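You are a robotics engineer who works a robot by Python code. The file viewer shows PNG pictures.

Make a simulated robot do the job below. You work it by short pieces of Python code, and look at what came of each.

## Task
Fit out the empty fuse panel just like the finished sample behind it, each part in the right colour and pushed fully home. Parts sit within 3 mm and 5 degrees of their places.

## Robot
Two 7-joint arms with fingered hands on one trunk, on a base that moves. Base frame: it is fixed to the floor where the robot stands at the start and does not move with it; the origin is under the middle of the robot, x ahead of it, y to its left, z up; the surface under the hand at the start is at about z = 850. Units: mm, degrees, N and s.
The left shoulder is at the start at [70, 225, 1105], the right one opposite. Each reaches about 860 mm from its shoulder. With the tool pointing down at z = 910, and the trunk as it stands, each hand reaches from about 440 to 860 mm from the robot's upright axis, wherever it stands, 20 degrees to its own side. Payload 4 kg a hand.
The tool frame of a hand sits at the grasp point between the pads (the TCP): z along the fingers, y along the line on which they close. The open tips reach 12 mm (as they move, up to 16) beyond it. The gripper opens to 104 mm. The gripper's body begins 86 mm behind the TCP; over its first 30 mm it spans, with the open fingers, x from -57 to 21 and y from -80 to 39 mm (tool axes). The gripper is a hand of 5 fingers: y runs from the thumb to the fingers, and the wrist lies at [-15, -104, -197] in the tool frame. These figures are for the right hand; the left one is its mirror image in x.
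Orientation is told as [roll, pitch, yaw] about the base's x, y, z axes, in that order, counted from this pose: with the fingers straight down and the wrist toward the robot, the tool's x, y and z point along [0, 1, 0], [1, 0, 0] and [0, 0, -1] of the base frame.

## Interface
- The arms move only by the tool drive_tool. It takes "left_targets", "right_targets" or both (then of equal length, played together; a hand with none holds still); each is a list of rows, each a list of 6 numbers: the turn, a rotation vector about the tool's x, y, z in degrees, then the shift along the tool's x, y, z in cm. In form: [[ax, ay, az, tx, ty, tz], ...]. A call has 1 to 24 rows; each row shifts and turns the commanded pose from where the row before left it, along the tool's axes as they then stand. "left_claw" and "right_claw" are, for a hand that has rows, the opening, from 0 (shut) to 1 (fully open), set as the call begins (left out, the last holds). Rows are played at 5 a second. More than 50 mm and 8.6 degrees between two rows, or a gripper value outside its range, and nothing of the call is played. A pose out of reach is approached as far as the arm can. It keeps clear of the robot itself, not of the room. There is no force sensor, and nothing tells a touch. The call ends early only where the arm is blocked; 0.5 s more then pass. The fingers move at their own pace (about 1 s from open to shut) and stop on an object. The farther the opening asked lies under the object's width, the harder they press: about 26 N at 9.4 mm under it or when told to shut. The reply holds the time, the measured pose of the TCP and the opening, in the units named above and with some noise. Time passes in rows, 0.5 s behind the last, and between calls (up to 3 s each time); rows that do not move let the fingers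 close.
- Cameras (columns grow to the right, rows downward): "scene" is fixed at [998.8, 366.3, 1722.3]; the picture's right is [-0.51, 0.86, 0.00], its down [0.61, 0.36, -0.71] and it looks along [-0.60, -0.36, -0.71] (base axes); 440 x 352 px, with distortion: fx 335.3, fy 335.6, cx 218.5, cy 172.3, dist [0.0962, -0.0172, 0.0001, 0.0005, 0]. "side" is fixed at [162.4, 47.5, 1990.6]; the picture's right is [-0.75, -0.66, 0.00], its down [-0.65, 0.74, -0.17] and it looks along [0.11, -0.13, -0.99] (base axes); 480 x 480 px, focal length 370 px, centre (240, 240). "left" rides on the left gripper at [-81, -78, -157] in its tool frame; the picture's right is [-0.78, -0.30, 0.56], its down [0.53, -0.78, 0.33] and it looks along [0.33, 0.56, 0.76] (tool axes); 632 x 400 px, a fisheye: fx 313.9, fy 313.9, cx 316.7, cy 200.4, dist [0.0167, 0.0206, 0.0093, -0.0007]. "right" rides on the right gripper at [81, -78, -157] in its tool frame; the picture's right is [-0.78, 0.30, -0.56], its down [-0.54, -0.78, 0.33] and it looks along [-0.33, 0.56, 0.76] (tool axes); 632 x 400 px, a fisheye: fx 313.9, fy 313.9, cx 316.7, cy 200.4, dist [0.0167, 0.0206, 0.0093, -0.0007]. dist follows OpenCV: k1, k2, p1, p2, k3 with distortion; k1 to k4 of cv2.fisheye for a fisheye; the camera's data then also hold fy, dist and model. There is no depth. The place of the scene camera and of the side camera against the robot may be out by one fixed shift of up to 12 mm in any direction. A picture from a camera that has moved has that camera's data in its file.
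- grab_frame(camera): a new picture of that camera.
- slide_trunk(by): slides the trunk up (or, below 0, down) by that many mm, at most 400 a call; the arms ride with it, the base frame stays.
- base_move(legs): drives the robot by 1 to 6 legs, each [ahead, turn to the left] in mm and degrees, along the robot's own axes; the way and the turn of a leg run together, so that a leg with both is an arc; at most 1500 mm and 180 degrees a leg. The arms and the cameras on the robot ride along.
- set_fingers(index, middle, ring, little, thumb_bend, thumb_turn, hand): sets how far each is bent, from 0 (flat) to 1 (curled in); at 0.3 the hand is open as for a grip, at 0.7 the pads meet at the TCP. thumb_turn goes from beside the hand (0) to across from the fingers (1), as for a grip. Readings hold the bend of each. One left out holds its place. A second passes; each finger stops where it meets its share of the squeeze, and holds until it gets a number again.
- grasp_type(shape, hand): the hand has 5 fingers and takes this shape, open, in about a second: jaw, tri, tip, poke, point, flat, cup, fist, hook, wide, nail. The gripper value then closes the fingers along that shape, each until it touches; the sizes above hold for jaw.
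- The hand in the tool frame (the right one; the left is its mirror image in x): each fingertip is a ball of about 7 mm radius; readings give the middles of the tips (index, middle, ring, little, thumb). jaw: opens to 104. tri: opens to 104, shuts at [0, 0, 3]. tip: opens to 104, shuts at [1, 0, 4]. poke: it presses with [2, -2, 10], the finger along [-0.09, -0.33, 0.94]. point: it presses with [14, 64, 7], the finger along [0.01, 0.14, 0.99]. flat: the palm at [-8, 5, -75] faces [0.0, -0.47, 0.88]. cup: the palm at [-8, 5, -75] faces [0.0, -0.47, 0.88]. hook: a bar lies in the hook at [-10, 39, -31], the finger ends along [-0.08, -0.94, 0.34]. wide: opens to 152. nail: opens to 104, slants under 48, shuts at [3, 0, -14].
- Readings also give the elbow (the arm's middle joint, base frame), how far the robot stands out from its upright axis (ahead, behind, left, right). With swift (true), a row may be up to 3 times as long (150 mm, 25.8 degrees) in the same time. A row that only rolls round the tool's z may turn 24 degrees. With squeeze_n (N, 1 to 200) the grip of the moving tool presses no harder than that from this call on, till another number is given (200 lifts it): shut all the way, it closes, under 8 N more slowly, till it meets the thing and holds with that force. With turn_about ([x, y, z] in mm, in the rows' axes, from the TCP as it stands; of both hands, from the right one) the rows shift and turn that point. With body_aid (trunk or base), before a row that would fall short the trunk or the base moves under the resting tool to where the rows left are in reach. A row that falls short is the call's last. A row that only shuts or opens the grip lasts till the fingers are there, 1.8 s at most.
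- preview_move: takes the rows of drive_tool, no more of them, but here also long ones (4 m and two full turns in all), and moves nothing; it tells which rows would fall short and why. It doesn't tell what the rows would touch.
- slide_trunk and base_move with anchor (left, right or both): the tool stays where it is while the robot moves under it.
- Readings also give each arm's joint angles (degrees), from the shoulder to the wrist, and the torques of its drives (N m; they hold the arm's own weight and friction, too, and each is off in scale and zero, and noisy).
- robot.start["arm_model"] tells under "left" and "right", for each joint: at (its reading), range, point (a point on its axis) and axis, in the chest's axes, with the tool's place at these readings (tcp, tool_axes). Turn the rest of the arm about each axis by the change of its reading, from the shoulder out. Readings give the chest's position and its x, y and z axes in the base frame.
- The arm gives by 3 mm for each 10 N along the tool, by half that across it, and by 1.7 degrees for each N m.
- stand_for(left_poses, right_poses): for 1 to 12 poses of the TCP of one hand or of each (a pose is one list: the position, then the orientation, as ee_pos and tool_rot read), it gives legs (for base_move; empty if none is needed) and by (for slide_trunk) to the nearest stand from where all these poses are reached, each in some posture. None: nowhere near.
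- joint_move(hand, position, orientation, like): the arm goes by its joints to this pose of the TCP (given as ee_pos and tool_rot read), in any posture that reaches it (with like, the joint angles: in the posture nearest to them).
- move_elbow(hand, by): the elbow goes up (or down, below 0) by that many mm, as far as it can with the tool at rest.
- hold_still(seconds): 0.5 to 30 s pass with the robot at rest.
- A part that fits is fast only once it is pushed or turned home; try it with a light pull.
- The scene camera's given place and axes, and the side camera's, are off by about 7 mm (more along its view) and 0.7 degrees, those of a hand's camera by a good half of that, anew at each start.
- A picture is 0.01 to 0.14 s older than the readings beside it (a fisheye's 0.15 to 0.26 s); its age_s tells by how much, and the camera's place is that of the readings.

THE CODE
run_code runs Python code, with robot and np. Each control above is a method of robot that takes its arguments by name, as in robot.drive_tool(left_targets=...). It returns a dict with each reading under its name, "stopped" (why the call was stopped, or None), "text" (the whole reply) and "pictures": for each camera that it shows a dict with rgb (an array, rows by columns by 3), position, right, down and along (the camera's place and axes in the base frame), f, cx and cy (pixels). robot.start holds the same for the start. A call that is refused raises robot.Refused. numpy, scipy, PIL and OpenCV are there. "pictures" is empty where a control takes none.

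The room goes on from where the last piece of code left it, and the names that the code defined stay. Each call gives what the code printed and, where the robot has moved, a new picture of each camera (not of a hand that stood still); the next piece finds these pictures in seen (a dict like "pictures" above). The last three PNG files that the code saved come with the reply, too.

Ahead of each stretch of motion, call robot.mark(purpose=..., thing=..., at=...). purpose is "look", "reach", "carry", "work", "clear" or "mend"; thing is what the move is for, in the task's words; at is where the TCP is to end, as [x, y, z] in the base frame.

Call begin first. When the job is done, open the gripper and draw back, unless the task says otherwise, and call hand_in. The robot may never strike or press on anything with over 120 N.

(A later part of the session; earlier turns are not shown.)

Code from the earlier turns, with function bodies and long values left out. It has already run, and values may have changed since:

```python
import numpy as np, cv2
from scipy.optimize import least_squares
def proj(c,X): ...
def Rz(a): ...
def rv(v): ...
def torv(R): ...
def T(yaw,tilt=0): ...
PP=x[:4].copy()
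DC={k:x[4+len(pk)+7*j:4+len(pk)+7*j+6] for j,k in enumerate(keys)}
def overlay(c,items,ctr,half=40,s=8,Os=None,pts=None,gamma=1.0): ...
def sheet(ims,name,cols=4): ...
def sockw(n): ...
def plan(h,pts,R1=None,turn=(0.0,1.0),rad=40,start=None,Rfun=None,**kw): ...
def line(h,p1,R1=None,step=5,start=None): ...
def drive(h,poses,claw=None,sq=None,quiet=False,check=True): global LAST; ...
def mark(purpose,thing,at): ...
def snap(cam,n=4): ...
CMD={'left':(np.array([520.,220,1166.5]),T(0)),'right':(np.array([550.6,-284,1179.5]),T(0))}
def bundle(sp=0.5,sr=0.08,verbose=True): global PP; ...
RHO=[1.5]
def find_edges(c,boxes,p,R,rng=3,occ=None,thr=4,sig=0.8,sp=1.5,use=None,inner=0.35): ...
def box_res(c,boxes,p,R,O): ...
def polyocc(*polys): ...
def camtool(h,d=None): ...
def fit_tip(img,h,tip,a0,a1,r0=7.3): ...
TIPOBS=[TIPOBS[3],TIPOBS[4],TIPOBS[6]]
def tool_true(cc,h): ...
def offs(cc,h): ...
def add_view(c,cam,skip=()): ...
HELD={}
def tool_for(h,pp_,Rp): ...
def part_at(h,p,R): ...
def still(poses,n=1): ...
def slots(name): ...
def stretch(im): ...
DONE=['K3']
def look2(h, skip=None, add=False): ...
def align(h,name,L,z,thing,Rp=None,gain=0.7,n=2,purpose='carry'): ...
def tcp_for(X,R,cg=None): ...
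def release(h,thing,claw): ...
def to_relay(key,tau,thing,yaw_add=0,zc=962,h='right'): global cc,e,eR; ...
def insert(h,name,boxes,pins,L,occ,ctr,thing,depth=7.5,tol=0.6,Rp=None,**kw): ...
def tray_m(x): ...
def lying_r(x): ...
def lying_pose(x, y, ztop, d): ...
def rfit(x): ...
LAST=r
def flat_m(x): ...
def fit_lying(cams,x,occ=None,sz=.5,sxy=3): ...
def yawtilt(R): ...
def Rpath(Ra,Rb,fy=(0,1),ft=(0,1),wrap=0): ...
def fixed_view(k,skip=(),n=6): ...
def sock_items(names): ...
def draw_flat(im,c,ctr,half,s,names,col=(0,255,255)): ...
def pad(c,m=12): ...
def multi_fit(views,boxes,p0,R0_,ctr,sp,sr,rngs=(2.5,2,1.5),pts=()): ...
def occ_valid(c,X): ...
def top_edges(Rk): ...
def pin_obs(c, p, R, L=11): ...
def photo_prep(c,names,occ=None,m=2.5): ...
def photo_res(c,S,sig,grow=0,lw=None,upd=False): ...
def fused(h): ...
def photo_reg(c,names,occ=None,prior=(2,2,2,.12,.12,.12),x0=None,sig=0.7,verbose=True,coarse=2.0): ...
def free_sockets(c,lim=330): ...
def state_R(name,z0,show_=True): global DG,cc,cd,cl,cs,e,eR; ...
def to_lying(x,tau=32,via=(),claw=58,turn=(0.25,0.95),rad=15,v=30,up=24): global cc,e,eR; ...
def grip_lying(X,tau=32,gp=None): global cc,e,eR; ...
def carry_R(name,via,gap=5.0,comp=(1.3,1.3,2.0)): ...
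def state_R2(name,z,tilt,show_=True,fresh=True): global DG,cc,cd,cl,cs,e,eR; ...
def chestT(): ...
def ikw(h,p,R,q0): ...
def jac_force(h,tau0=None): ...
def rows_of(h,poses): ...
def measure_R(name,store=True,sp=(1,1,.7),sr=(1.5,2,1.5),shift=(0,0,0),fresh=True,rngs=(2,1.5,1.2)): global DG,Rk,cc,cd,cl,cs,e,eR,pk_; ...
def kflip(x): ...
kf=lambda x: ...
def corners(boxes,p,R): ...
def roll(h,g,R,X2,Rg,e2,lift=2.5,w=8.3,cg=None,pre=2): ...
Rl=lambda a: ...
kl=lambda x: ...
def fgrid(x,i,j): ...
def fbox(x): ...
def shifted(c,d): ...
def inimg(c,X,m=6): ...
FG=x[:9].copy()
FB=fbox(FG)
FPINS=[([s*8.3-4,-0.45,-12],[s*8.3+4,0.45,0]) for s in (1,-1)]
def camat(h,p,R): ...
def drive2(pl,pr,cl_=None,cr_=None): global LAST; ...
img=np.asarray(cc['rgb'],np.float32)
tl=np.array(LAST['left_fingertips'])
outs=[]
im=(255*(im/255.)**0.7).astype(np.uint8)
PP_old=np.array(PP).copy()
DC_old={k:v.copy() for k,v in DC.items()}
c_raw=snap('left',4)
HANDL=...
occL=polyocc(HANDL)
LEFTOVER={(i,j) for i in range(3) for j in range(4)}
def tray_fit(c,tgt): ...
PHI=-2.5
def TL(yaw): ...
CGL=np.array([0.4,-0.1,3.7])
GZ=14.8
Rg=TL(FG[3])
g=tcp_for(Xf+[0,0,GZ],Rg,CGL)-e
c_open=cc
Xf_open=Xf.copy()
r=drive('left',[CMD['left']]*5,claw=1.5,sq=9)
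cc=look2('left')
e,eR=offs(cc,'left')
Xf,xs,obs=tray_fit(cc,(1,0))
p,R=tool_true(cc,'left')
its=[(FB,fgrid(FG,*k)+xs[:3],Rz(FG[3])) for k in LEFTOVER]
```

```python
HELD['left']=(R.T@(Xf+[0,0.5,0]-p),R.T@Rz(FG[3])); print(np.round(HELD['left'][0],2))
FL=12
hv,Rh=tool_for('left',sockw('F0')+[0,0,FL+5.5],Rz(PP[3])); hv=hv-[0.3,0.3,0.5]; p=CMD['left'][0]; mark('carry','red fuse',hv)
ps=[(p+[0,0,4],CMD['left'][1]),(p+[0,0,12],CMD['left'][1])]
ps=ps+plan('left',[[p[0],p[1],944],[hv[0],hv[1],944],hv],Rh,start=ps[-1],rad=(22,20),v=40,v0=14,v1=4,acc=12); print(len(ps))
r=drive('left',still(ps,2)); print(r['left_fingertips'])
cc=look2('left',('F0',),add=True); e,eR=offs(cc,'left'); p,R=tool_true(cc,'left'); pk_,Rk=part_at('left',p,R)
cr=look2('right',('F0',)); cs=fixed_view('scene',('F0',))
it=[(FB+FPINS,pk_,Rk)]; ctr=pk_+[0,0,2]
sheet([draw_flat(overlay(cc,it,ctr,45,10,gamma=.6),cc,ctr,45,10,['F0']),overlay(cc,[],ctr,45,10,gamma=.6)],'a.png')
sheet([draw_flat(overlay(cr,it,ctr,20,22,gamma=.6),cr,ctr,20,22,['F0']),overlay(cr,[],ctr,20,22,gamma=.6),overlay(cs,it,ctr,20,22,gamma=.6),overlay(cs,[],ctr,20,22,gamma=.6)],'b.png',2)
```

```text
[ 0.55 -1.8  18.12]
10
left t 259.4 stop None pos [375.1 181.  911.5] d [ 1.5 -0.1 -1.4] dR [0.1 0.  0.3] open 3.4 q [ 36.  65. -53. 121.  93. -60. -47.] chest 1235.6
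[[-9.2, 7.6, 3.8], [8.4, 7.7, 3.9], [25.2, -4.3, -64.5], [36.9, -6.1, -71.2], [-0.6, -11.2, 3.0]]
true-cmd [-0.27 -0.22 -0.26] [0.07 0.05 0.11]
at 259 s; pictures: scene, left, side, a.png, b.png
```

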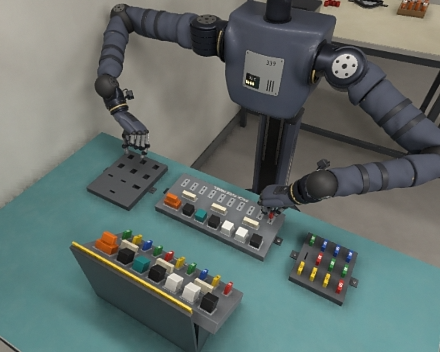

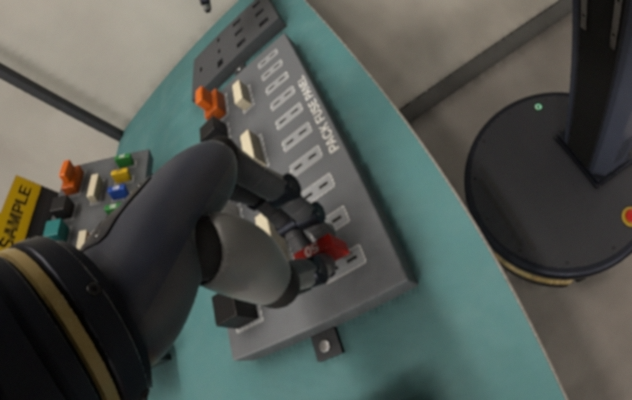

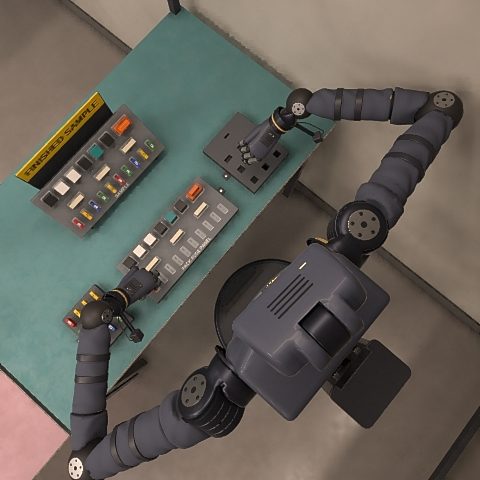

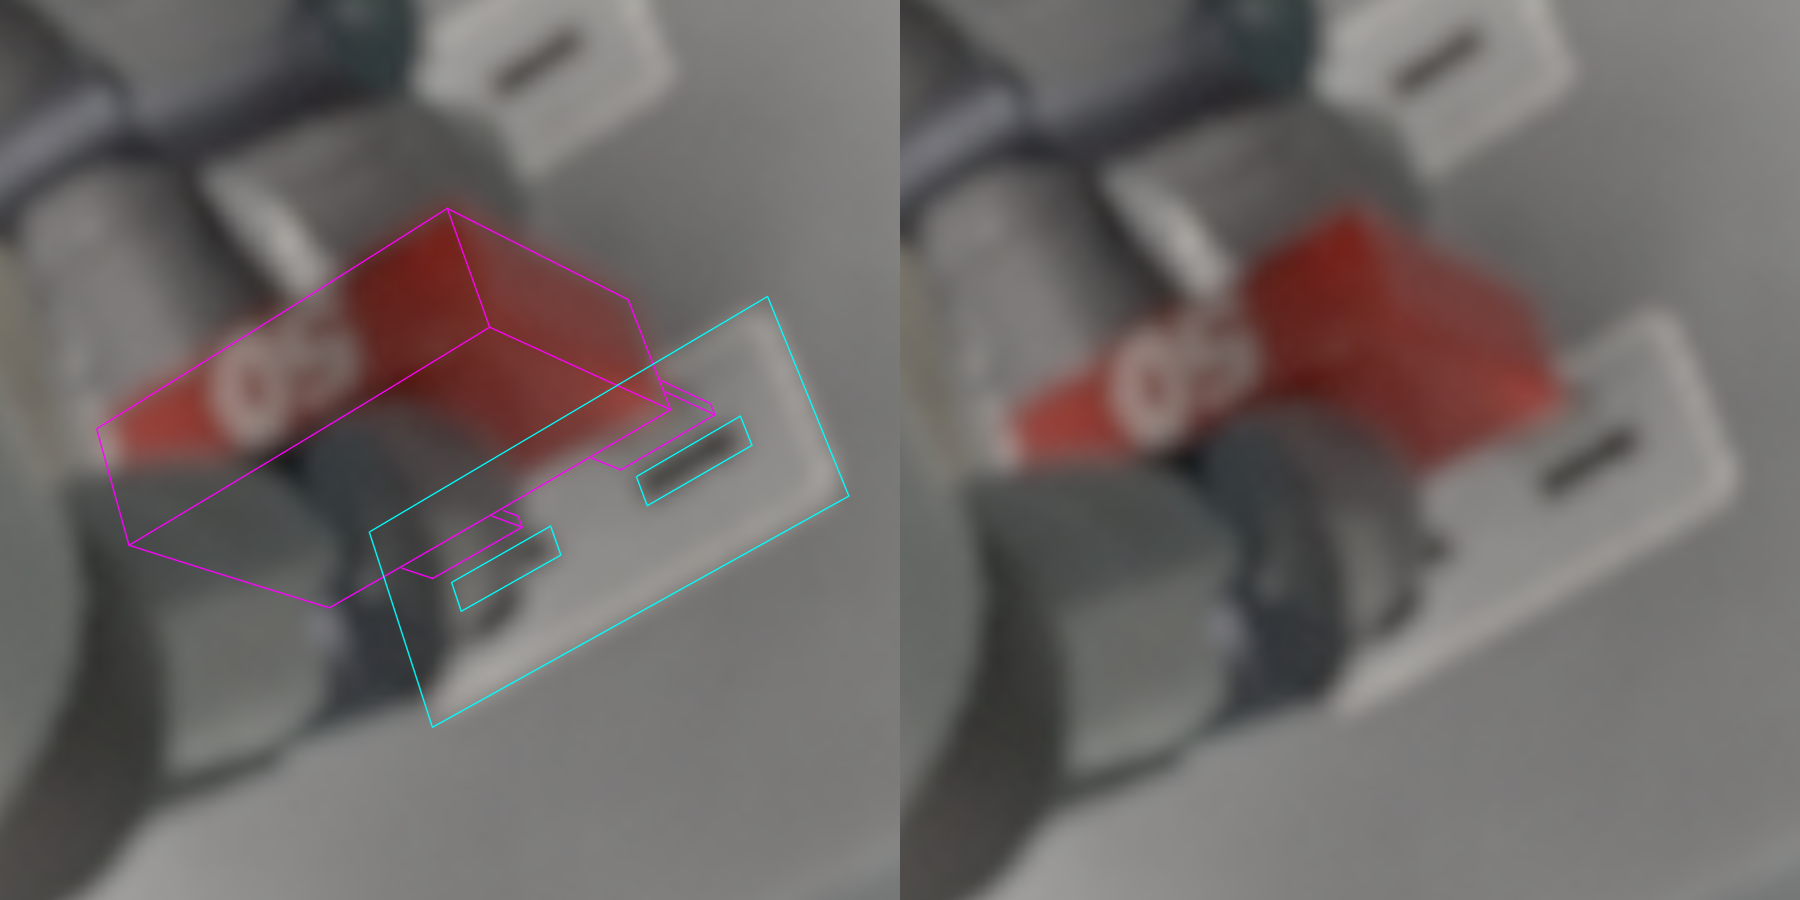

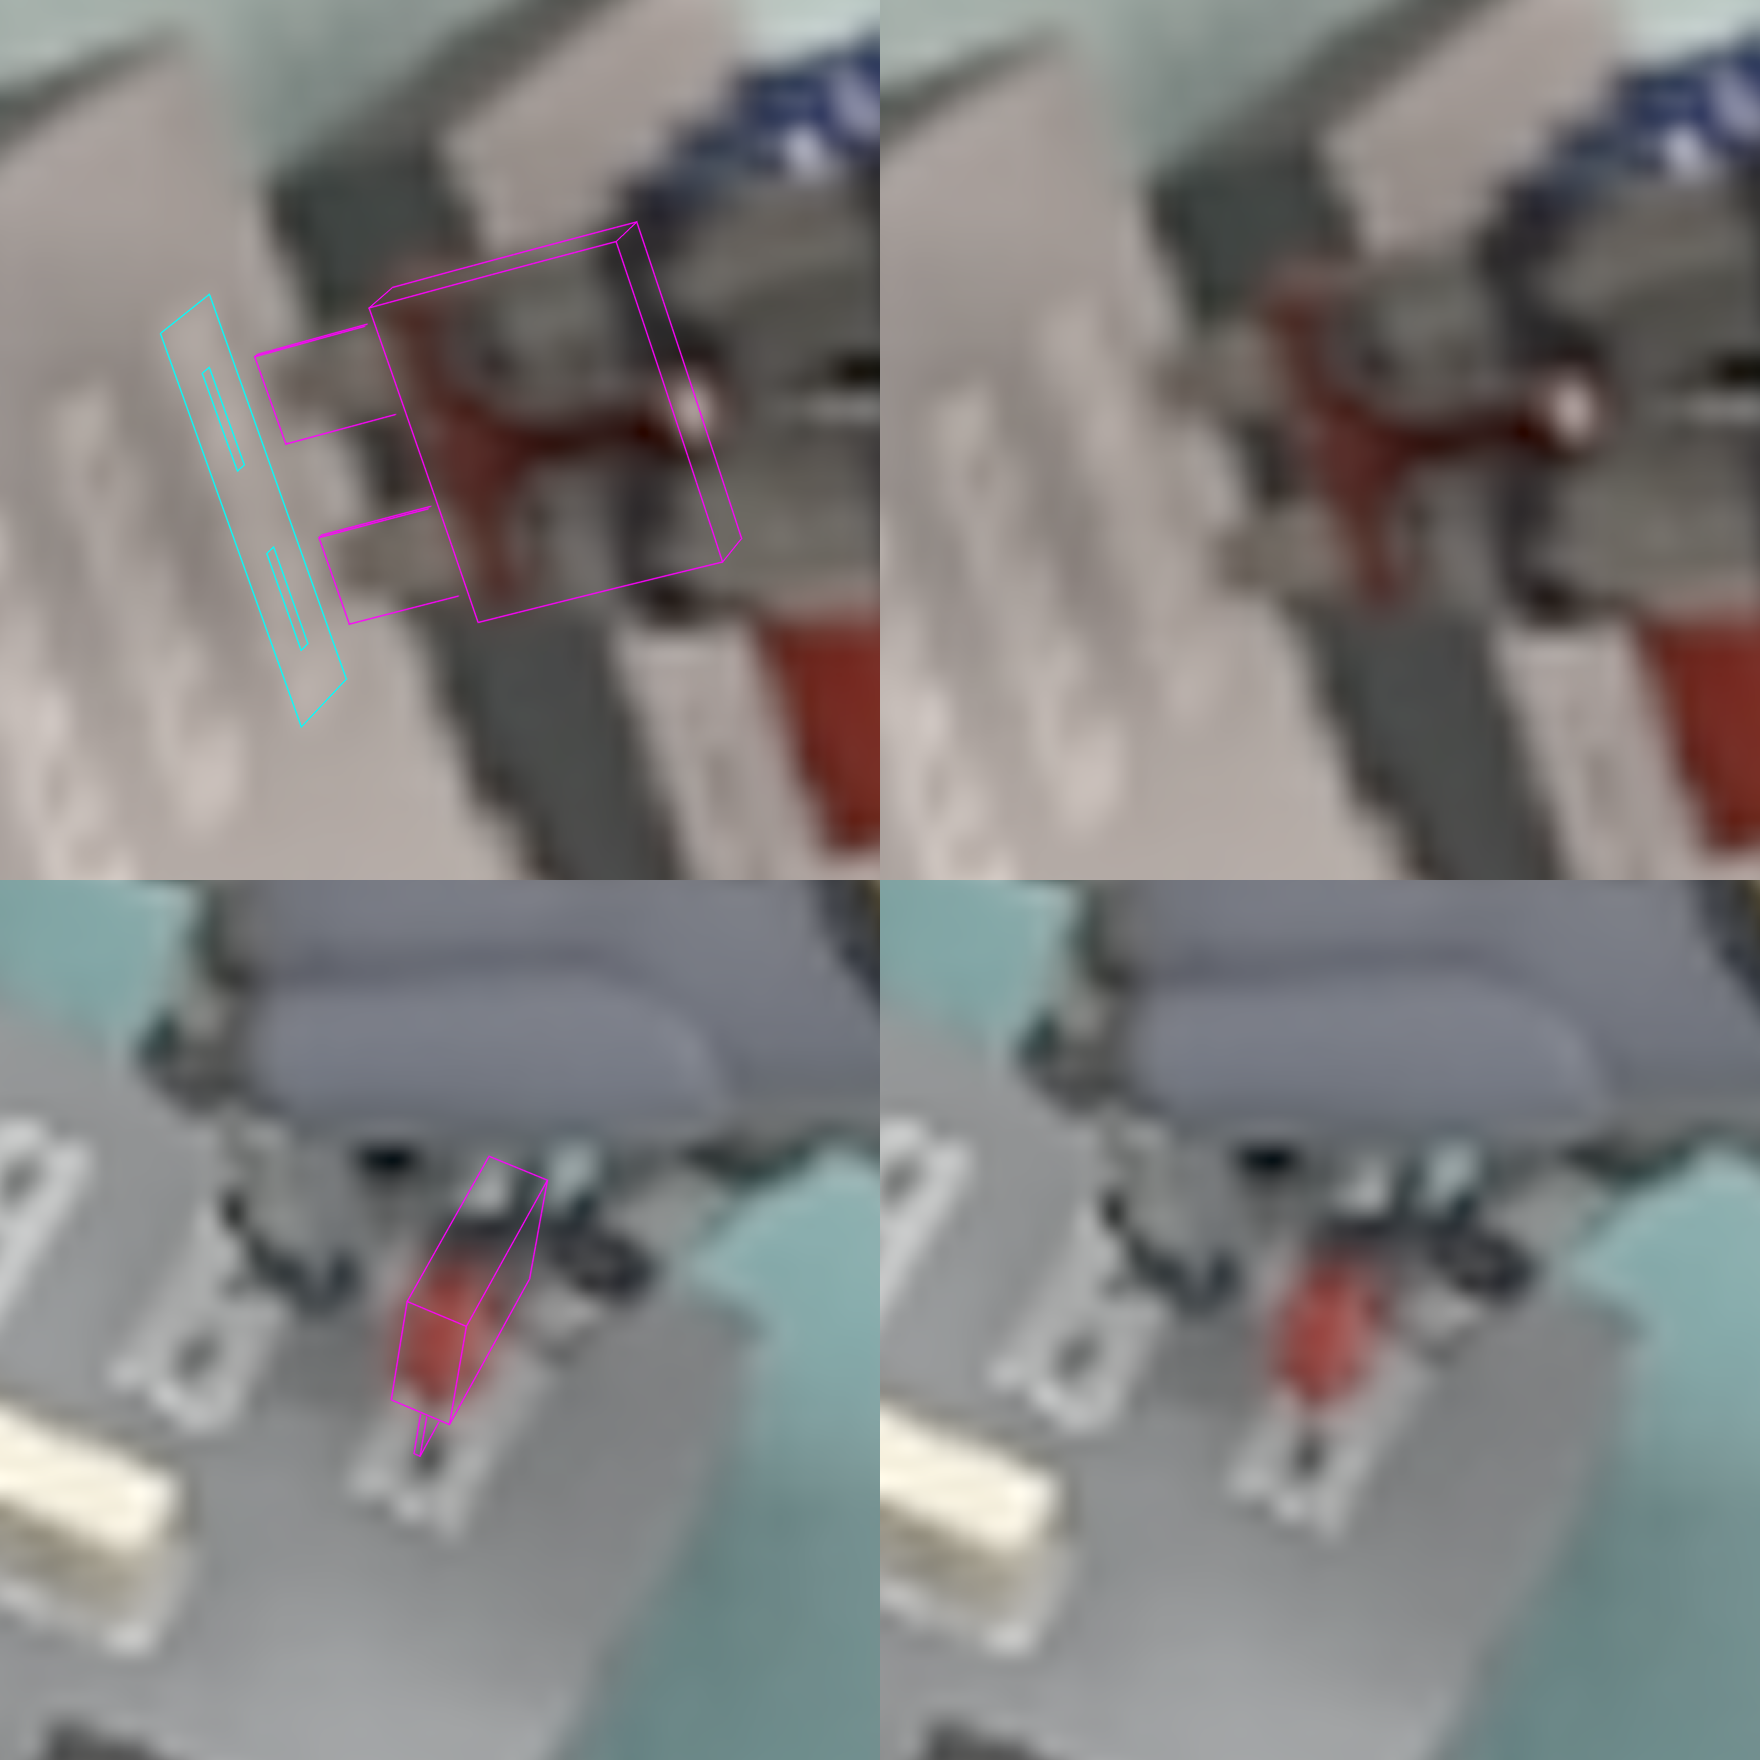

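```python
from scipy.ndimage import gaussian_filter, binary_dilation
FE=np.array([28.5-0.4,8.55-0.4,21.8-0.4])
def fuse_faces(c,p,R):
    a,b,h=FE[0]/2,FE[1]/2,FE[2]; z0=(21.8-h)/2
    V=lambda sx,sy,sz:p+R@np.array([sx*a,sy*b,z0+sz*h])
    d=R.T@(np.asarray(c['position'])-p); sx=np.sign(d[0]); sy=np.sign(d[1])
    F=[[V(-1,-1,1),V(1,-1,1),V(1,1,1),V(-1,1,1)],[V(sx,-1,0),V(sx,1,0),V(sx,1,1),V(sx,-1,1)],[V(-1,sy,0),V(1,sy,0),V(1,sy,1),V(-1,sy,1)]]
    return [proj(c,np.array(f)) for f in F]
def cover(Q,U,Vv,px):
    m=Q.mean(0); D=np.full(U.shape,1e9)
    for i in range(len(Q)):
        a,b=Q[i],Q[(i+1)%len(Q)]; n=np.array([b[1]-a[1],a[0]-b[0]]); n=n/(np.linalg.norm(n)+1e-9)
        if n@(m-a)<0: n=-n
        D=np.minimum(D,(U-a[0])*n[0]+(Vv-a[1])*n[1])
    return np.clip(D/px+0.5,0,1)
THUMB=[(280,261),(303,257.5),(311,254.5),(322,253.5),(330,258),(335,268),(336,285),(280,300)]
def photo_fuse(c,p0,R0_,sp=(1,1,.3),sr=(3,2,2),thumb=THUMB,sig=1.25,fit_sig=False,ctr=(0,0,14.8),show=None,tv=None,verbose=True):
    img=np.asarray(c['rgb'],np.float32); ctr=np.array(ctr,float); F=fuse_faces(c,p0,R0_); A=np.vstack(F)
    u0,v0=np.floor(A.min(0)-8).astype(int); u1,v1=np.ceil(A.max(0)+8).astype(int); S=3
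    roi=img[v0:v1,u0:u1]; H,W=roi.shape[:2]
    U,Vv=np.meshgrid(u0+(np.arange(W*S)-1)/S,v0+(np.arange(H*S)-1)/S); Uc,Vc=np.meshgrid(np.arange(u0,u1),np.arange(v0,v1))
    ch=roi-roi.mean(2,keepdims=True)
    smp=proj(c,np.array([p0+R0_@np.array([-10,0,21.8]),p0+R0_@np.array([-10,4.2,12])]))
    dv=sum(ch[int(round(v))-v0,int(round(u))-u0] for u,v in smp); dv/=np.linalg.norm(dv); Cc=ch@dv
    orth=np.cross(dv,np.ones(3)/3**.5); Co=ch@orth
    def pm(poly,grow):
        return np.array([[cv2.pointPolygonTest(np.array(poly,np.float32),(float(u),float(v)),True)>-grow for u in range(u0,u1)] for v in range(v0,v1)])
    lab=proj(c,np.array([p0+R0_@np.array([x_,y_,21.8]) for x_,y_ in ((-5.3,-3.6),(5.3,-3.6),(5.3,3.6),(-5.3,3.6))]))
    hull=cv2.convexHull(A.astype(np.float32))[:,0]
    use=pm(hull,4.5)&~pm(lab,2.6)
    if thumb is not None: use&=~pm(thumb,2.0)
    use&=~binary_dilation((abs(Co)>0.22*abs(Cc)+7)|(Cc<-7),iterations=1)
    def pose(y):
        R=rv(y[3:6])@R0_; return p0+R0_@ctr+y[:3]-R@ctr,R
    def model(y):
        p,R=pose(y); B=[]
        for Q in fuse_faces(c,p,R):
            cv_=cover(Q,U,Vv,1/S); m=Q.mean(0); sg_=(sig+(y[6] if fit_sig else 0))*S
            for w in (1,(U-m[0])/12,(Vv-m[1])/12): B.append(gaussian_filter(cv_*w,sg_)[1::S,1::S])
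        tot=B[0]+B[3]+B[6]; B+=[(1-tot)*w for w in (1,(Uc-Uc.mean())/25,(Vc-Vc.mean())/25)]
        M=np.stack([b[use] for b in B],1); lam=np.diag([0,.5,.5]*3+[0,.5,.5])
        co=np.linalg.solve(M.T@M+lam+1e-6*np.eye(12),M.T@Cc[use]); return np.stack(B,-1)@co,co
    amp=max(np.percentile(Cc[use],90),12); sg=np.r_[sp,sr,[0.5]*fit_sig]
    def ff(y):
        r=(model(y)[0]-Cc)[use]/(0.06*amp); r=np.sign(r)*np.sqrt(2*np.log1p(r*r/2))
        return np.r_[r*0.35,y/sg]
    s=least_squares(ff,np.zeros(len(sg))+1e-3,diff_step=None,x_scale=sg,jac=lambda y:np.stack([(ff(y+d)-ff(y-d))/(2*d.sum()) for d in np.eye(len(sg))*0.04],1),max_nfev=12)
    sd=np.sqrt(np.diag(np.linalg.inv(s.jac.T@s.jac))); Mo,co=model(s.x); p,R=pose(s.x)
    if verbose: print('photo fuse shift',np.round(s.x[:3],2),'rot',np.round(s.x[3:],2),'sd',np.round(sd,2),'rms/amp',round(float(np.std((Mo-Cc)[use])/amp),3),'amp',np.round(co[[0,3,6]]))
    if show is not None:
        f=lambda a:cv2.resize(np.clip(a,0,255).astype(np.uint8),None,fx=8,fy=8,interpolation=cv2.INTER_NEAREST)
        for a in (Cc/amp*200,Mo/amp*200*use,128+(Mo-Cc)/amp*500*use): show.append(np.repeat(f(a)[...,None],3,2))
    return p,R
ims=[]
photo_fuse(c_open,Xf_open,Rz(FG[3]),thumb=[(280,268),(303,268),(311,265),(324,263),(333,268),(338,280),(336,295),(280,300)],fit_sig=True,show=ims)
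for k in [(0,0),(0,1),(0,2),(1,2)]:
    photo_fuse(c_open,fgrid(FG,*k)+Xf_open-fgrid(FG,1,0),Rz(FG[3]),thumb=None,fit_sig=True)
p1,R1=photo_fuse(cc,pk_,Rk,fit_sig=True,show=ims)
print('part vs socket',np.round(p1-sockw('F0'),2),np.round(torv(R1@Rz(PP[3]).T),2),'tips',np.round(p1+R1@[0,0,-11]-sockw('F0'),2))
Hm=max(i.shape[0] for i in ims); Wm=max(i.shape[1] for i in ims)
sheet([np.pad(i,((0,Hm-i.shape[0]),(0,Wm-i.shape[1]),(0,0))) for i in ims],'a.png',3)
```

```text
photo fuse shift [-0.13  0.17  0.15] rot [0.61 0.19 1.01 0.25] sd [0.19 0.18 0.28 0.77 0.86 0.57 0.12] rms/amp 0.051 amp [69. 36. 39.]
photo fuse shift [ 0.25 -0.05  0.22] rot [ 1.2   0.8  -0.19  0.22] sd [0.11 0.17 0.28 0.47 0.63 0.45 0.1 ] rms/amp 0.023 amp [50. 23. 34.]
photo fuse shift [ 0.5  -0.06  0.19] rot [ 1.48  2.12 -0.54  0.16] sd [0.1  0.11 0.27 0.31 0.63 0.28 0.08] rms/amp 0.032 amp [67. 40. 54.]
photo fuse shift [ 0.57 -0.04  0.03] rot [ 2.5   3.82 -0.19  0.14] sd [0.11 0.06 0.28 0.34 1.01 0.23 0.09] rms/amp 0.029 amp [66. 39. 52.]
photo fuse shift [ 0.01 -0.09  0.2 ] rot [ 1.13 -1.49  0.8   0.37] sd [0.18 0.07 0.28 0.38 0.59 0.24 0.09] rms/amp 0.022 amp [44. 14. 31.]
photo fuse shift [-0.67 -0.46  0.08] rot [ 0.83  0.01 -0.8   0.12] sd [0.17 0.18 0.28 0.57 0.74 0.52 0.11] rms/amp 0.065 amp [50. 37.  9.]
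part vs socket [-1.26 -0.73 16.84] [ 0.9   0.06 -0.7 ] tips [-1.27 -0.56  5.84]
at 259 s; pictures: a.png
```

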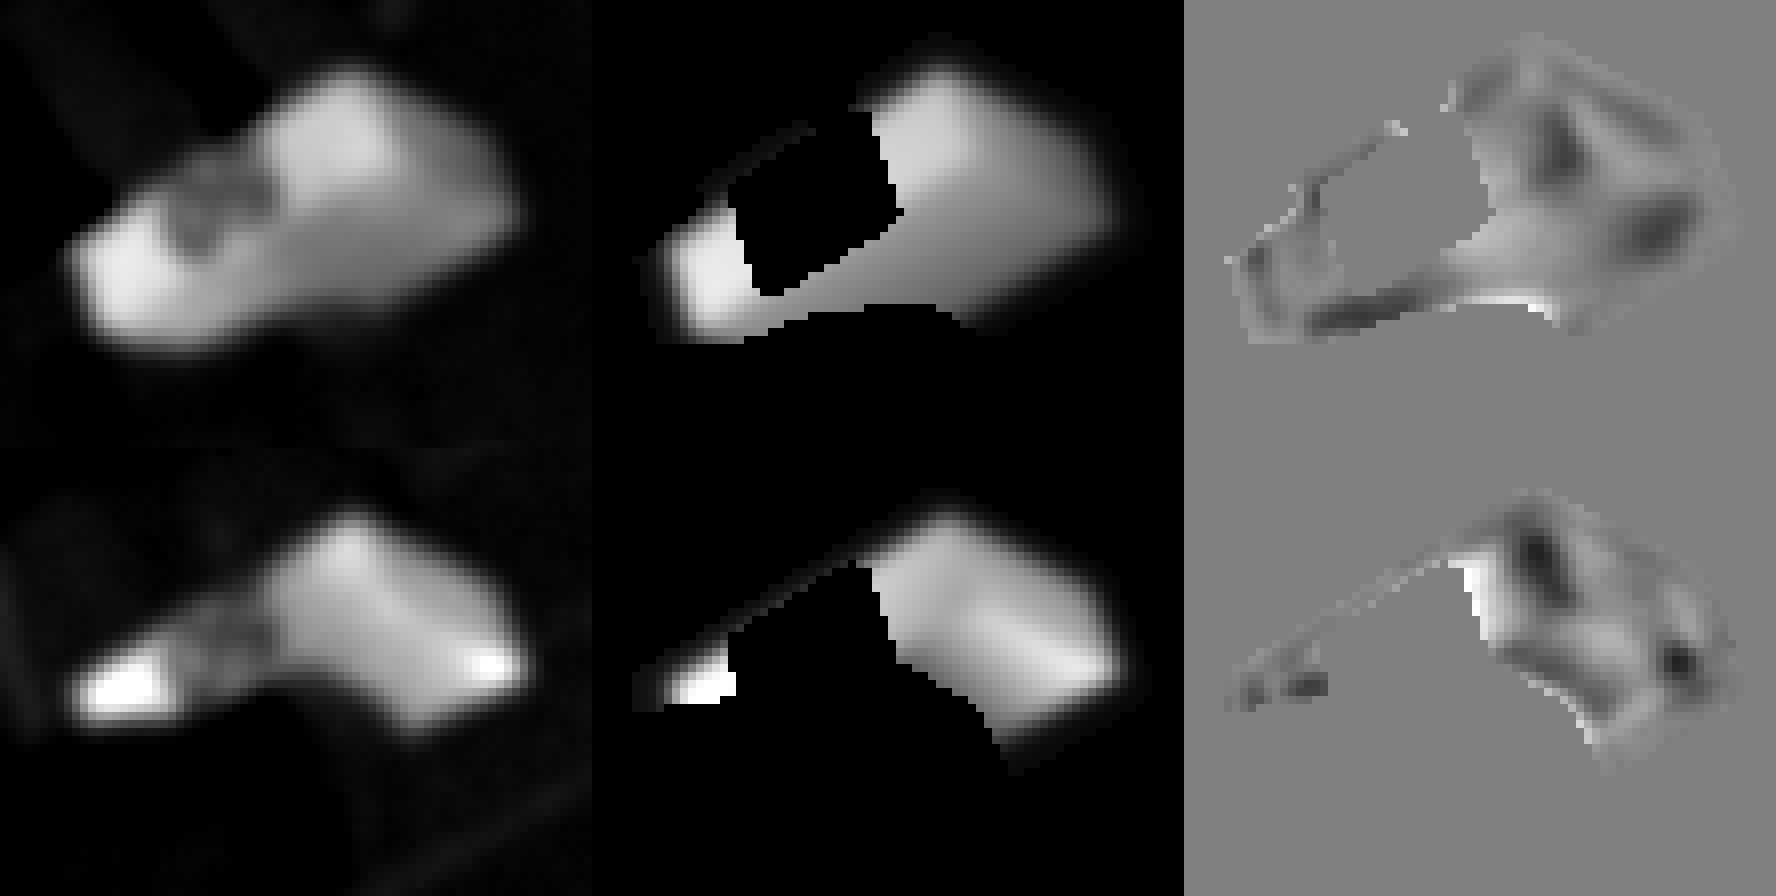

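```python
def chroma_view(c,p,R):
    img=np.asarray(c['rgb'],np.float32); ch=img-img.mean(2,keepdims=True)
    smp=proj(c,np.array([p+R@np.array([-10,0,21.8]),p+R@np.array([-10,4.2,12])]))
    dv=sum(ch[int(round(v)),int(round(u))] for u,v in smp); dv/=np.linalg.norm(dv); Cc=ch@dv
    n=dict(c); n['rgb']=np.repeat((40+np.clip(Cc,-4,None)*2)[...,None],3,2).astype(np.float32); return n
def occ_fuse(p,R,thumb,m=2.5):
    def occ_(c,X):
        uv=proj(c,X); L=(X-p)@R
        o=(abs(L[:,0])<6.8)&(L[:,2]>20)
        if thumb is not None: o|=np.array([cv2.pointPolygonTest(np.array(thumb,np.float32),(float(u),float(v)),True)>-m for u,v in uv])
        return o
    return occ_
def edge_fuse(c,p0,R0_,thumb=THUMB,sp=(1,1,.3),sr=(3,2,2),grow=0.0,sgrow=0.3,ctr=(0,0,14.8),verbose=True):
    RHO[0]=0.7; cv_=chroma_view(c,p0,R0_); ctr=np.array(ctr,float); sg=np.r_[sp,sr,sgrow]
    def m(y):
        R=rv(y[3:6])@R0_; return FB,p0+R0_@ctr+y[:3]-R@ctr,R
    x=np.zeros(7)
    for rng in (3,2,2):
        O=find_edges(cv_,*m(x),rng=rng,occ=occ_fuse(*m(x)[1:],thumb),thr=3,inner=0.0,sp=1.0,sig=0.6)
        def ff(y):
            r=(box_res(cv_,*m(y),O)+(grow+y[6])*O[:,6])/0.25; return np.r_[np.sign(r)*np.sqrt(2*np.log1p(r*r/2))*0.55,y/sg]
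        s=least_squares(ff,x); x=s.x
    sd=np.sqrt(np.diag(np.linalg.inv(s.jac.T@s.jac))); rr=box_res(cv_,*m(x),O)
    if verbose: print('edge fuse',np.round(x[:3],2),np.round(x[3:6],2),'grow',round(grow+x[6],2),'sd',np.round(sd,2),{int(k):(int((O[:,0]==k).sum()),round(float(np.median(rr[O[:,0]==k])),2)) for k in np.unique(O[:,0])})
    return m(x)[1],m(x)[2],O,cv_
TH_OPEN=[(280,268),(303,268),(311,265),(324,263),(333,268),(338,280),(336,295),(280,300)]
a=edge_fuse(c_open,Xf_open,Rz(FG[3]),thumb=TH_OPEN)
a2=edge_fuse(c_open,Xf_open,Rz(FG[3]),thumb=THUMB)
for k in [(0,0),(0,1),(0,2),(1,2)]:
    edge_fuse(c_open,fgrid(FG,*k)+Xf_open-fgrid(FG,1,0),Rz(FG[3]),thumb=None)
b=edge_fuse(cc,pk_,Rk); p1,R1=b[:2]
print('part vs socket',np.round(p1-sockw('F0'),2),np.round(torv(R1@Rz(PP[3]).T),2),'tips',np.round(p1+R1@[0,0,-11]-sockw('F0'),2))
sheet([overlay(z[3],[(FB,z[0],z[1])],z[0]+[0,0,10],40,11,z[2]) for z in (a,b)],'a.png')
```

```text
edge fuse [ 0.03 -0.1  -0.01] [-0.53 -0.2   0.32] grow 0.15 sd [0.18 0.17 0.29 0.66 0.85 0.59 0.11] {1: (18, -0.11), 2: (20, -0.23), 4: (7, 0.09), 7: (7, -0.08), 8: (15, -0.33)}
edge fuse [ 0.1  -0.05  0.01] [-0.79 -0.2   0.43] grow 0.23 sd [0.2  0.18 0.29 0.84 0.83 0.58 0.16] {1: (18, -0.19), 2: (15, -0.3), 4: (7, -0.03), 7: (1, -0.18), 8: (15, -0.44)}
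edge fuse [ 0.54 -0.2  -0.03] [ 1.55  0.98 -0.55] grow -0.4 sd [0.11 0.17 0.29 0.57 0.63 0.43 0.11] {1: (20, 0.44), 2: (40, 0.41), 4: (7, 0.51), 7: (8, 0.28), 8: (15, 0.88), 11: (15, 0.48)}
edge fuse [ 0.65 -0.25 -0.02] [ 1.39  0.81 -0.23] grow -0.21 sd [0.1  0.11 0.29 0.46 0.65 0.3  0.12] {1: (24, 0.22), 2: (44, 0.19), 4: (5, 0.3), 7: (10, 0.18), 8: (9, 0.28), 11: (12, 0.37)}
edge fuse [ 0.63 -0.18 -0.01] [ 1.3   0.63 -0.05] grow -0.09 sd [0.1  0.06 0.29 0.43 0.68 0.21 0.14] {1: (24, 0.07), 2: (47, 0.1), 4: (6, 0.12), 7: (11, 0.09), 8: (4, 0.25), 11: (9, 0.36)}
edge fuse [ 0.27 -0.26 -0.01] [ 0.82  1.26 -0.16] grow -0.02 sd [0.2  0.06 0.29 0.35 1.12 0.26 0.1 ] {1: (20, 0.09), 2: (39, 0.0), 4: (9, 0.11), 7: (10, 0.03), 8: (13, -0.08), 11: (16, 0.29)}
edge fuse [-0.37 -0.6  -0.01] [-0.19 -0.47 -0.55] grow -0.03 sd [0.2  0.19 0.29 0.91 0.77 0.56 0.18] {1: (18, 0.05), 2: (15, 0.0), 4: (7, 0.21), 7: (1, 0.34), 8: (15, 0.0)}
part vs socket [-0.84 -1.13 16.75] [-0.12 -0.42 -0.44] tips [-0.76 -1.15  5.75]
at 259 s; pictures: a.png
```

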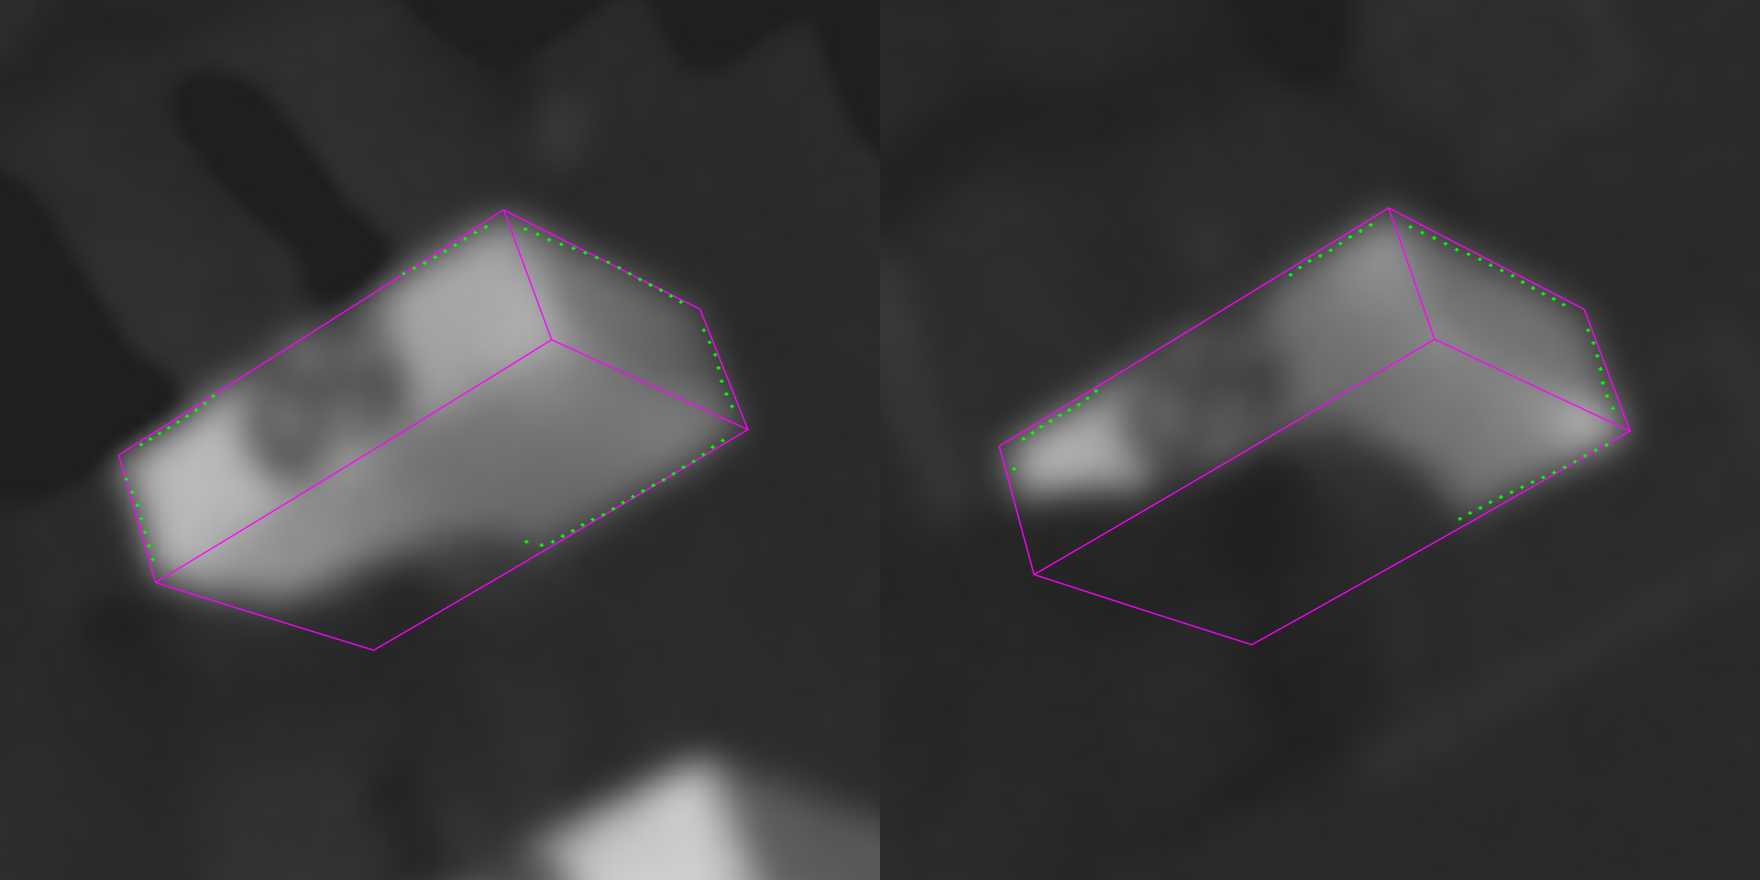

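```python
def slot_off(c,name,pf=None,Rf=None,sgn=-1,sig=1.45):
    img=np.asarray(c['rgb'],np.float32).mean(2); Rn=Rz(PP[3]); C_=sockw(name)+Rn@[sgn*8.3,0,0]; u,v=proj(c,C_); S=3
    u0,v0=int(u)-13,int(v)-11; u1,v1=u0+27,v0+23; roi=img[v0:v1,u0:u1]; H,W=roi.shape
    U,Vv=np.meshgrid(u0+(np.arange(W*S)-1)/S,v0+(np.arange(H*S)-1)/S); Uc,Vc=np.meshgrid(np.arange(u0,u1),np.arange(v0,v1))
    rect=lambda a,b,d:proj(c,np.array([C_+Rn@[sx*a+d[0],sy*b+d[1],0] for sx,sy in ((-1,-1),(1,-1),(1,1),(-1,1))]))
    use=cover(rect(7,4.2,(0,0)),Uc,Vc,1)>0.5
    if pf is not None:
        hull=cv2.convexHull(proj(c,corners(FB,pf,Rf)).astype(np.float32))[:,0]
        use&=np.array([[cv2.pointPolygonTest(hull,(float(a),float(b)),True)<-2.5 for a in range(u0,u1)] for b in range(v0,v1)])
    def ff(y):
        B=gaussian_filter(cover(rect(y[2],0.9,y[:2]),U,Vv,1/S),sig*S)[1::S,1::S]
        M=np.stack([B[use],np.ones(use.sum()),(Uc[use]-u)/10,(Vc[use]-v)/10],1); co=np.linalg.lstsq(M,roi[use],rcond=None)[0]; ff.co=co
        return M@co-roi[use]
    s=least_squares(ff,[0.01,0.01,4.0],jac=lambda y:np.stack([(ff(y+d)-ff(y-d))/0.1 for d in np.eye(3)*0.05],1),loss='soft_l1',f_scale=2)
    r=ff(s.x); print('slot',name,np.round(s.x,2),'amp',round(ff.co[0]),'rms',round(float(r.std()),1),int(use.sum())); return Rn@[s.x[0],s.x[1],0]
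so=slot_off(cc,'F0',p1,R1); slot_off(cc,'F1'); slot_off(cc,'F2'); slot_off(cc,'F3')
FL=11
def measure_F(name,store=True,sp=(1,1,.3),sr=(2.5,2,2),add=False,fresh=True,pic=True):
    global cc,e,eR,pk_,Rk
    if fresh: cc=look2('left',(name,),add=add)
    e,eR=offs(cc,'left'); p,R=tool_true(cc,'left'); p0,R0_=part_at('left',p,R)
    pa,Ra,O,cv_=edge_fuse(cc,p0,R0_,sp=sp,sr=sr,grow=0.05,sgrow=0.15)
    pk_,Rk=pa,Ra
    if store: HELD['left']=(R.T@(pk_-p),R.T@Rk)
    tips=pk_+Rk@[0,0,-FL]-sockw(name)
    print('part vs socket',np.round(pk_-sockw(name),2),np.round(torv(Rk@Rz(PP[3]).T),2),'tips',np.round(tips,2))
    if pic:
        it=[(FB+FPINS,pk_,Rk)]; ctr=pk_+[0,0,2]
        sheet([draw_flat(overlay(cc,it,ctr,40,11,O,gamma=.6),cc,ctr,40,11,[name]),overlay(cc,[],ctr,40,11,gamma=.6)],'a.png')
    return tips
FPINS=[([s_*8.3-4,-0.45,-FL],[s_*8.3+4,0.45,0]) for s_ in (1,-1)]
tips=measure_F('F0',fresh=False,pic=False)
g1,R1=align('left','F0',FL,2.0,'red fuse',gain=0.5); g1=g1+so*0.7; print(np.round(g1-CMD['left'][0],2))
drive('left',still([(g1,R1)],2))
tips=measure_F('F0',sp=(.6,.6,.3),sr=(1,1,1))
```

```text
slot F0 [ 0.37 -0.21  4.11] amp -93 rms 2.7 187
slot F1 [ 0.   -0.27  4.18] amp -99 rms 8.0 164
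slot F2 [ 0.38 -0.17  4.36] amp -163 rms 2.6 128
slot F3 [ 0.22 -0.21  4.51] amp -172 rms 2.8 100
true-cmd [-0.27 -0.22 -0.26] [0.07 0.05 0.11]
edge fuse [-0.33 -0.58 -0.01] [-0.44 -0.57 -0.48] grow 0.03 sd [0.18 0.18 0.29 0.73 0.75 0.55 0.13] {1: (18, -0.01), 2: (15, -0.04), 4: (7, 0.13), 7: (1, 0.41), 8: (15, -0.04)}
part vs socket [-0.77 -1.17 16.75] [-0.37 -0.52 -0.38] tips [-0.67 -1.24  5.75]
[ 1.07  1.   -3.75]
left t 260.1 stop None pos [374.9 182.  907.8] d [ 0.3 -0.1 -1.3] dR [ 0.  -0.2 -0.1] open 3.4 q [ 36.  65. -53. 121.  93. -59. -47.] chest 1235.6
true-cmd [-0.31 -0.68  0.29] [-0.12 -0.24 -0.13]
edge fuse [-0.01  0.   -0.02] [0.02 0.16 0.01] grow 0.05 sd [0.18 0.17 0.28 0.6  0.63 0.48 0.11] {1: (18, -0.04), 2: (15, -0.08), 4: (7, 0.07), 7: (1, 0.31), 8: (15, -0.11)}
part vs socket [ 0.21 -0.62 13.54] [-0.36 -0.39 -0.42] tips [ 0.29 -0.69  2.54]
at 260 s; pictures: scene, left, side, a.png
```

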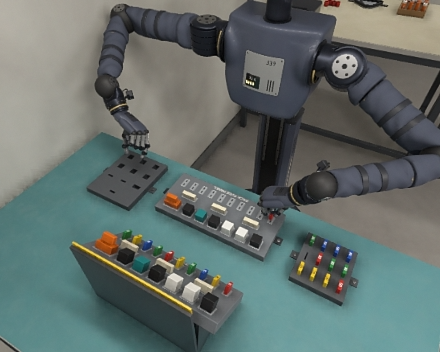

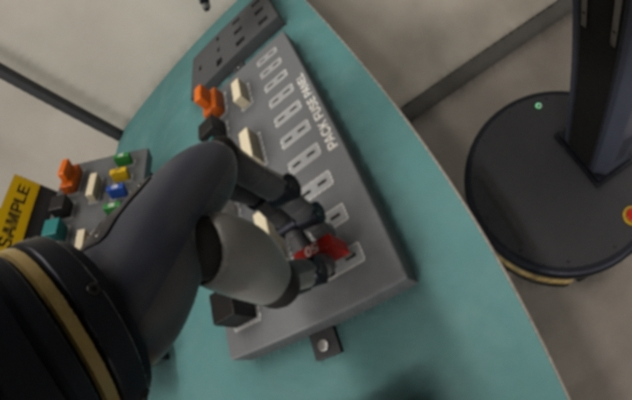

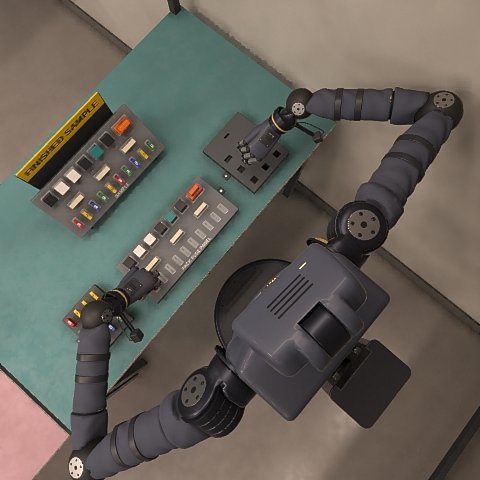

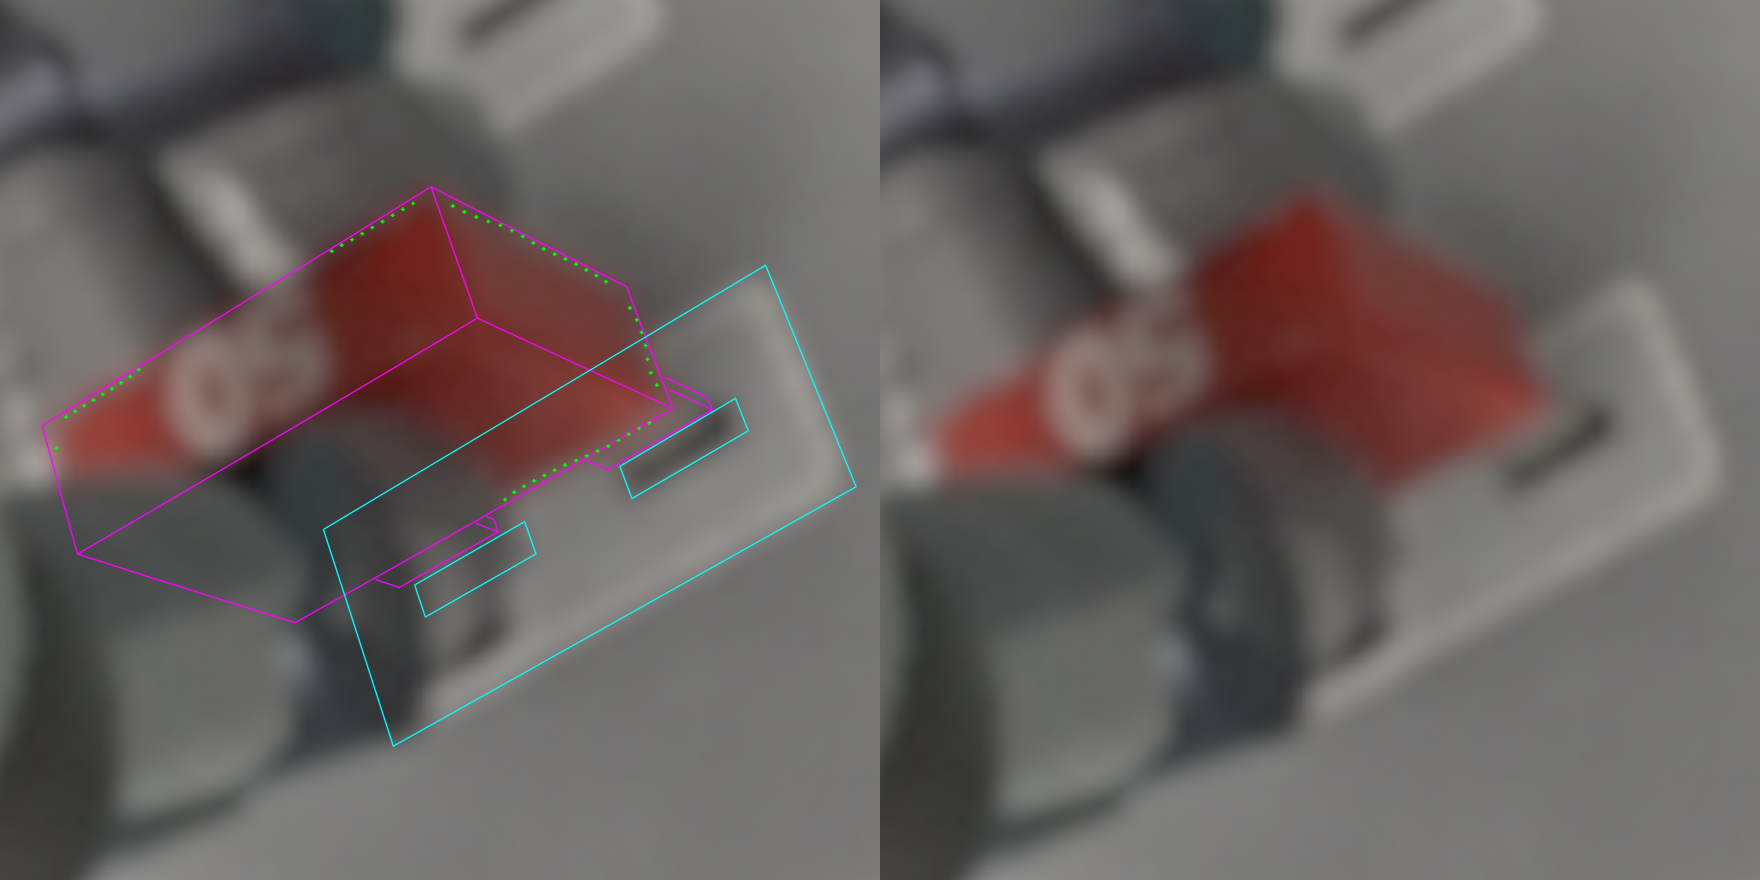

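```python
p_,R_=CMD['left']; d=-(tips-so*0.8); g=p_+[d[0],d[1],-(tips[2]+5.5)]; mark('work','red fuse',g)
first=(np.r_[g[:2],p_[2]-1.2],R_)
r=drive('left',still([first]+line('left',g,R_,step=2.4,start=first),1)); print(r['left_joint torques'],r['left_fingertips'])
tips=measure_F('F0',store=False,sp=(1,1,.8),sr=(3,2,2))
cr=look2('right',('F0',)); it=[(FB+FPINS,pk_,Rk)]; ctr=pk_+[0,0,2]
sheet([draw_flat(overlay(cr,it,ctr,20,22,gamma=.6),cr,ctr,20,22,['F0']),overlay(cr,[],ctr,20,22,gamma=.6)],'b.png',2)
```

```text
left t 261.5 stop None pos [373.8 183.1 901.6] d [-0.8  0.5  0.5] dR [-0.1 -0.3  0.2] open 3.7 q [ 35.  65. -54. 120.  93. -59. -48.] chest 1235.6
[8.11, 5.97, 6.96, 1.42, 0.07, 0.55, -0.06] [[-9.2, 7.6, 3.8], [8.4, 7.7, 3.9], [25.2, -4.3, -64.5], [36.9, -6.1, -71.2], [-0.6, -11.2, 3.0]]
true-cmd [ 0.02 -1.07  2.08] [-0.2  -0.4  -0.08]
edge fuse [ 0.2  -0.16  0.14] [-0.41  0.09  0.66] grow 0.08 sd [0.33 0.37 0.64 0.7  0.75 0.55 0.12] {1: (18, -0.06), 2: (14, -0.19), 4: (7, 0.03), 7: (1, -0.08), 8: (15, -0.16)}
part vs socket [ 0.79 -0.77  7.43] [-0.84 -0.47  0.3 ] tips [ 0.88 -0.93 -3.57]
at 261 s; pictures: scene, left, side, a.png, b.png
```

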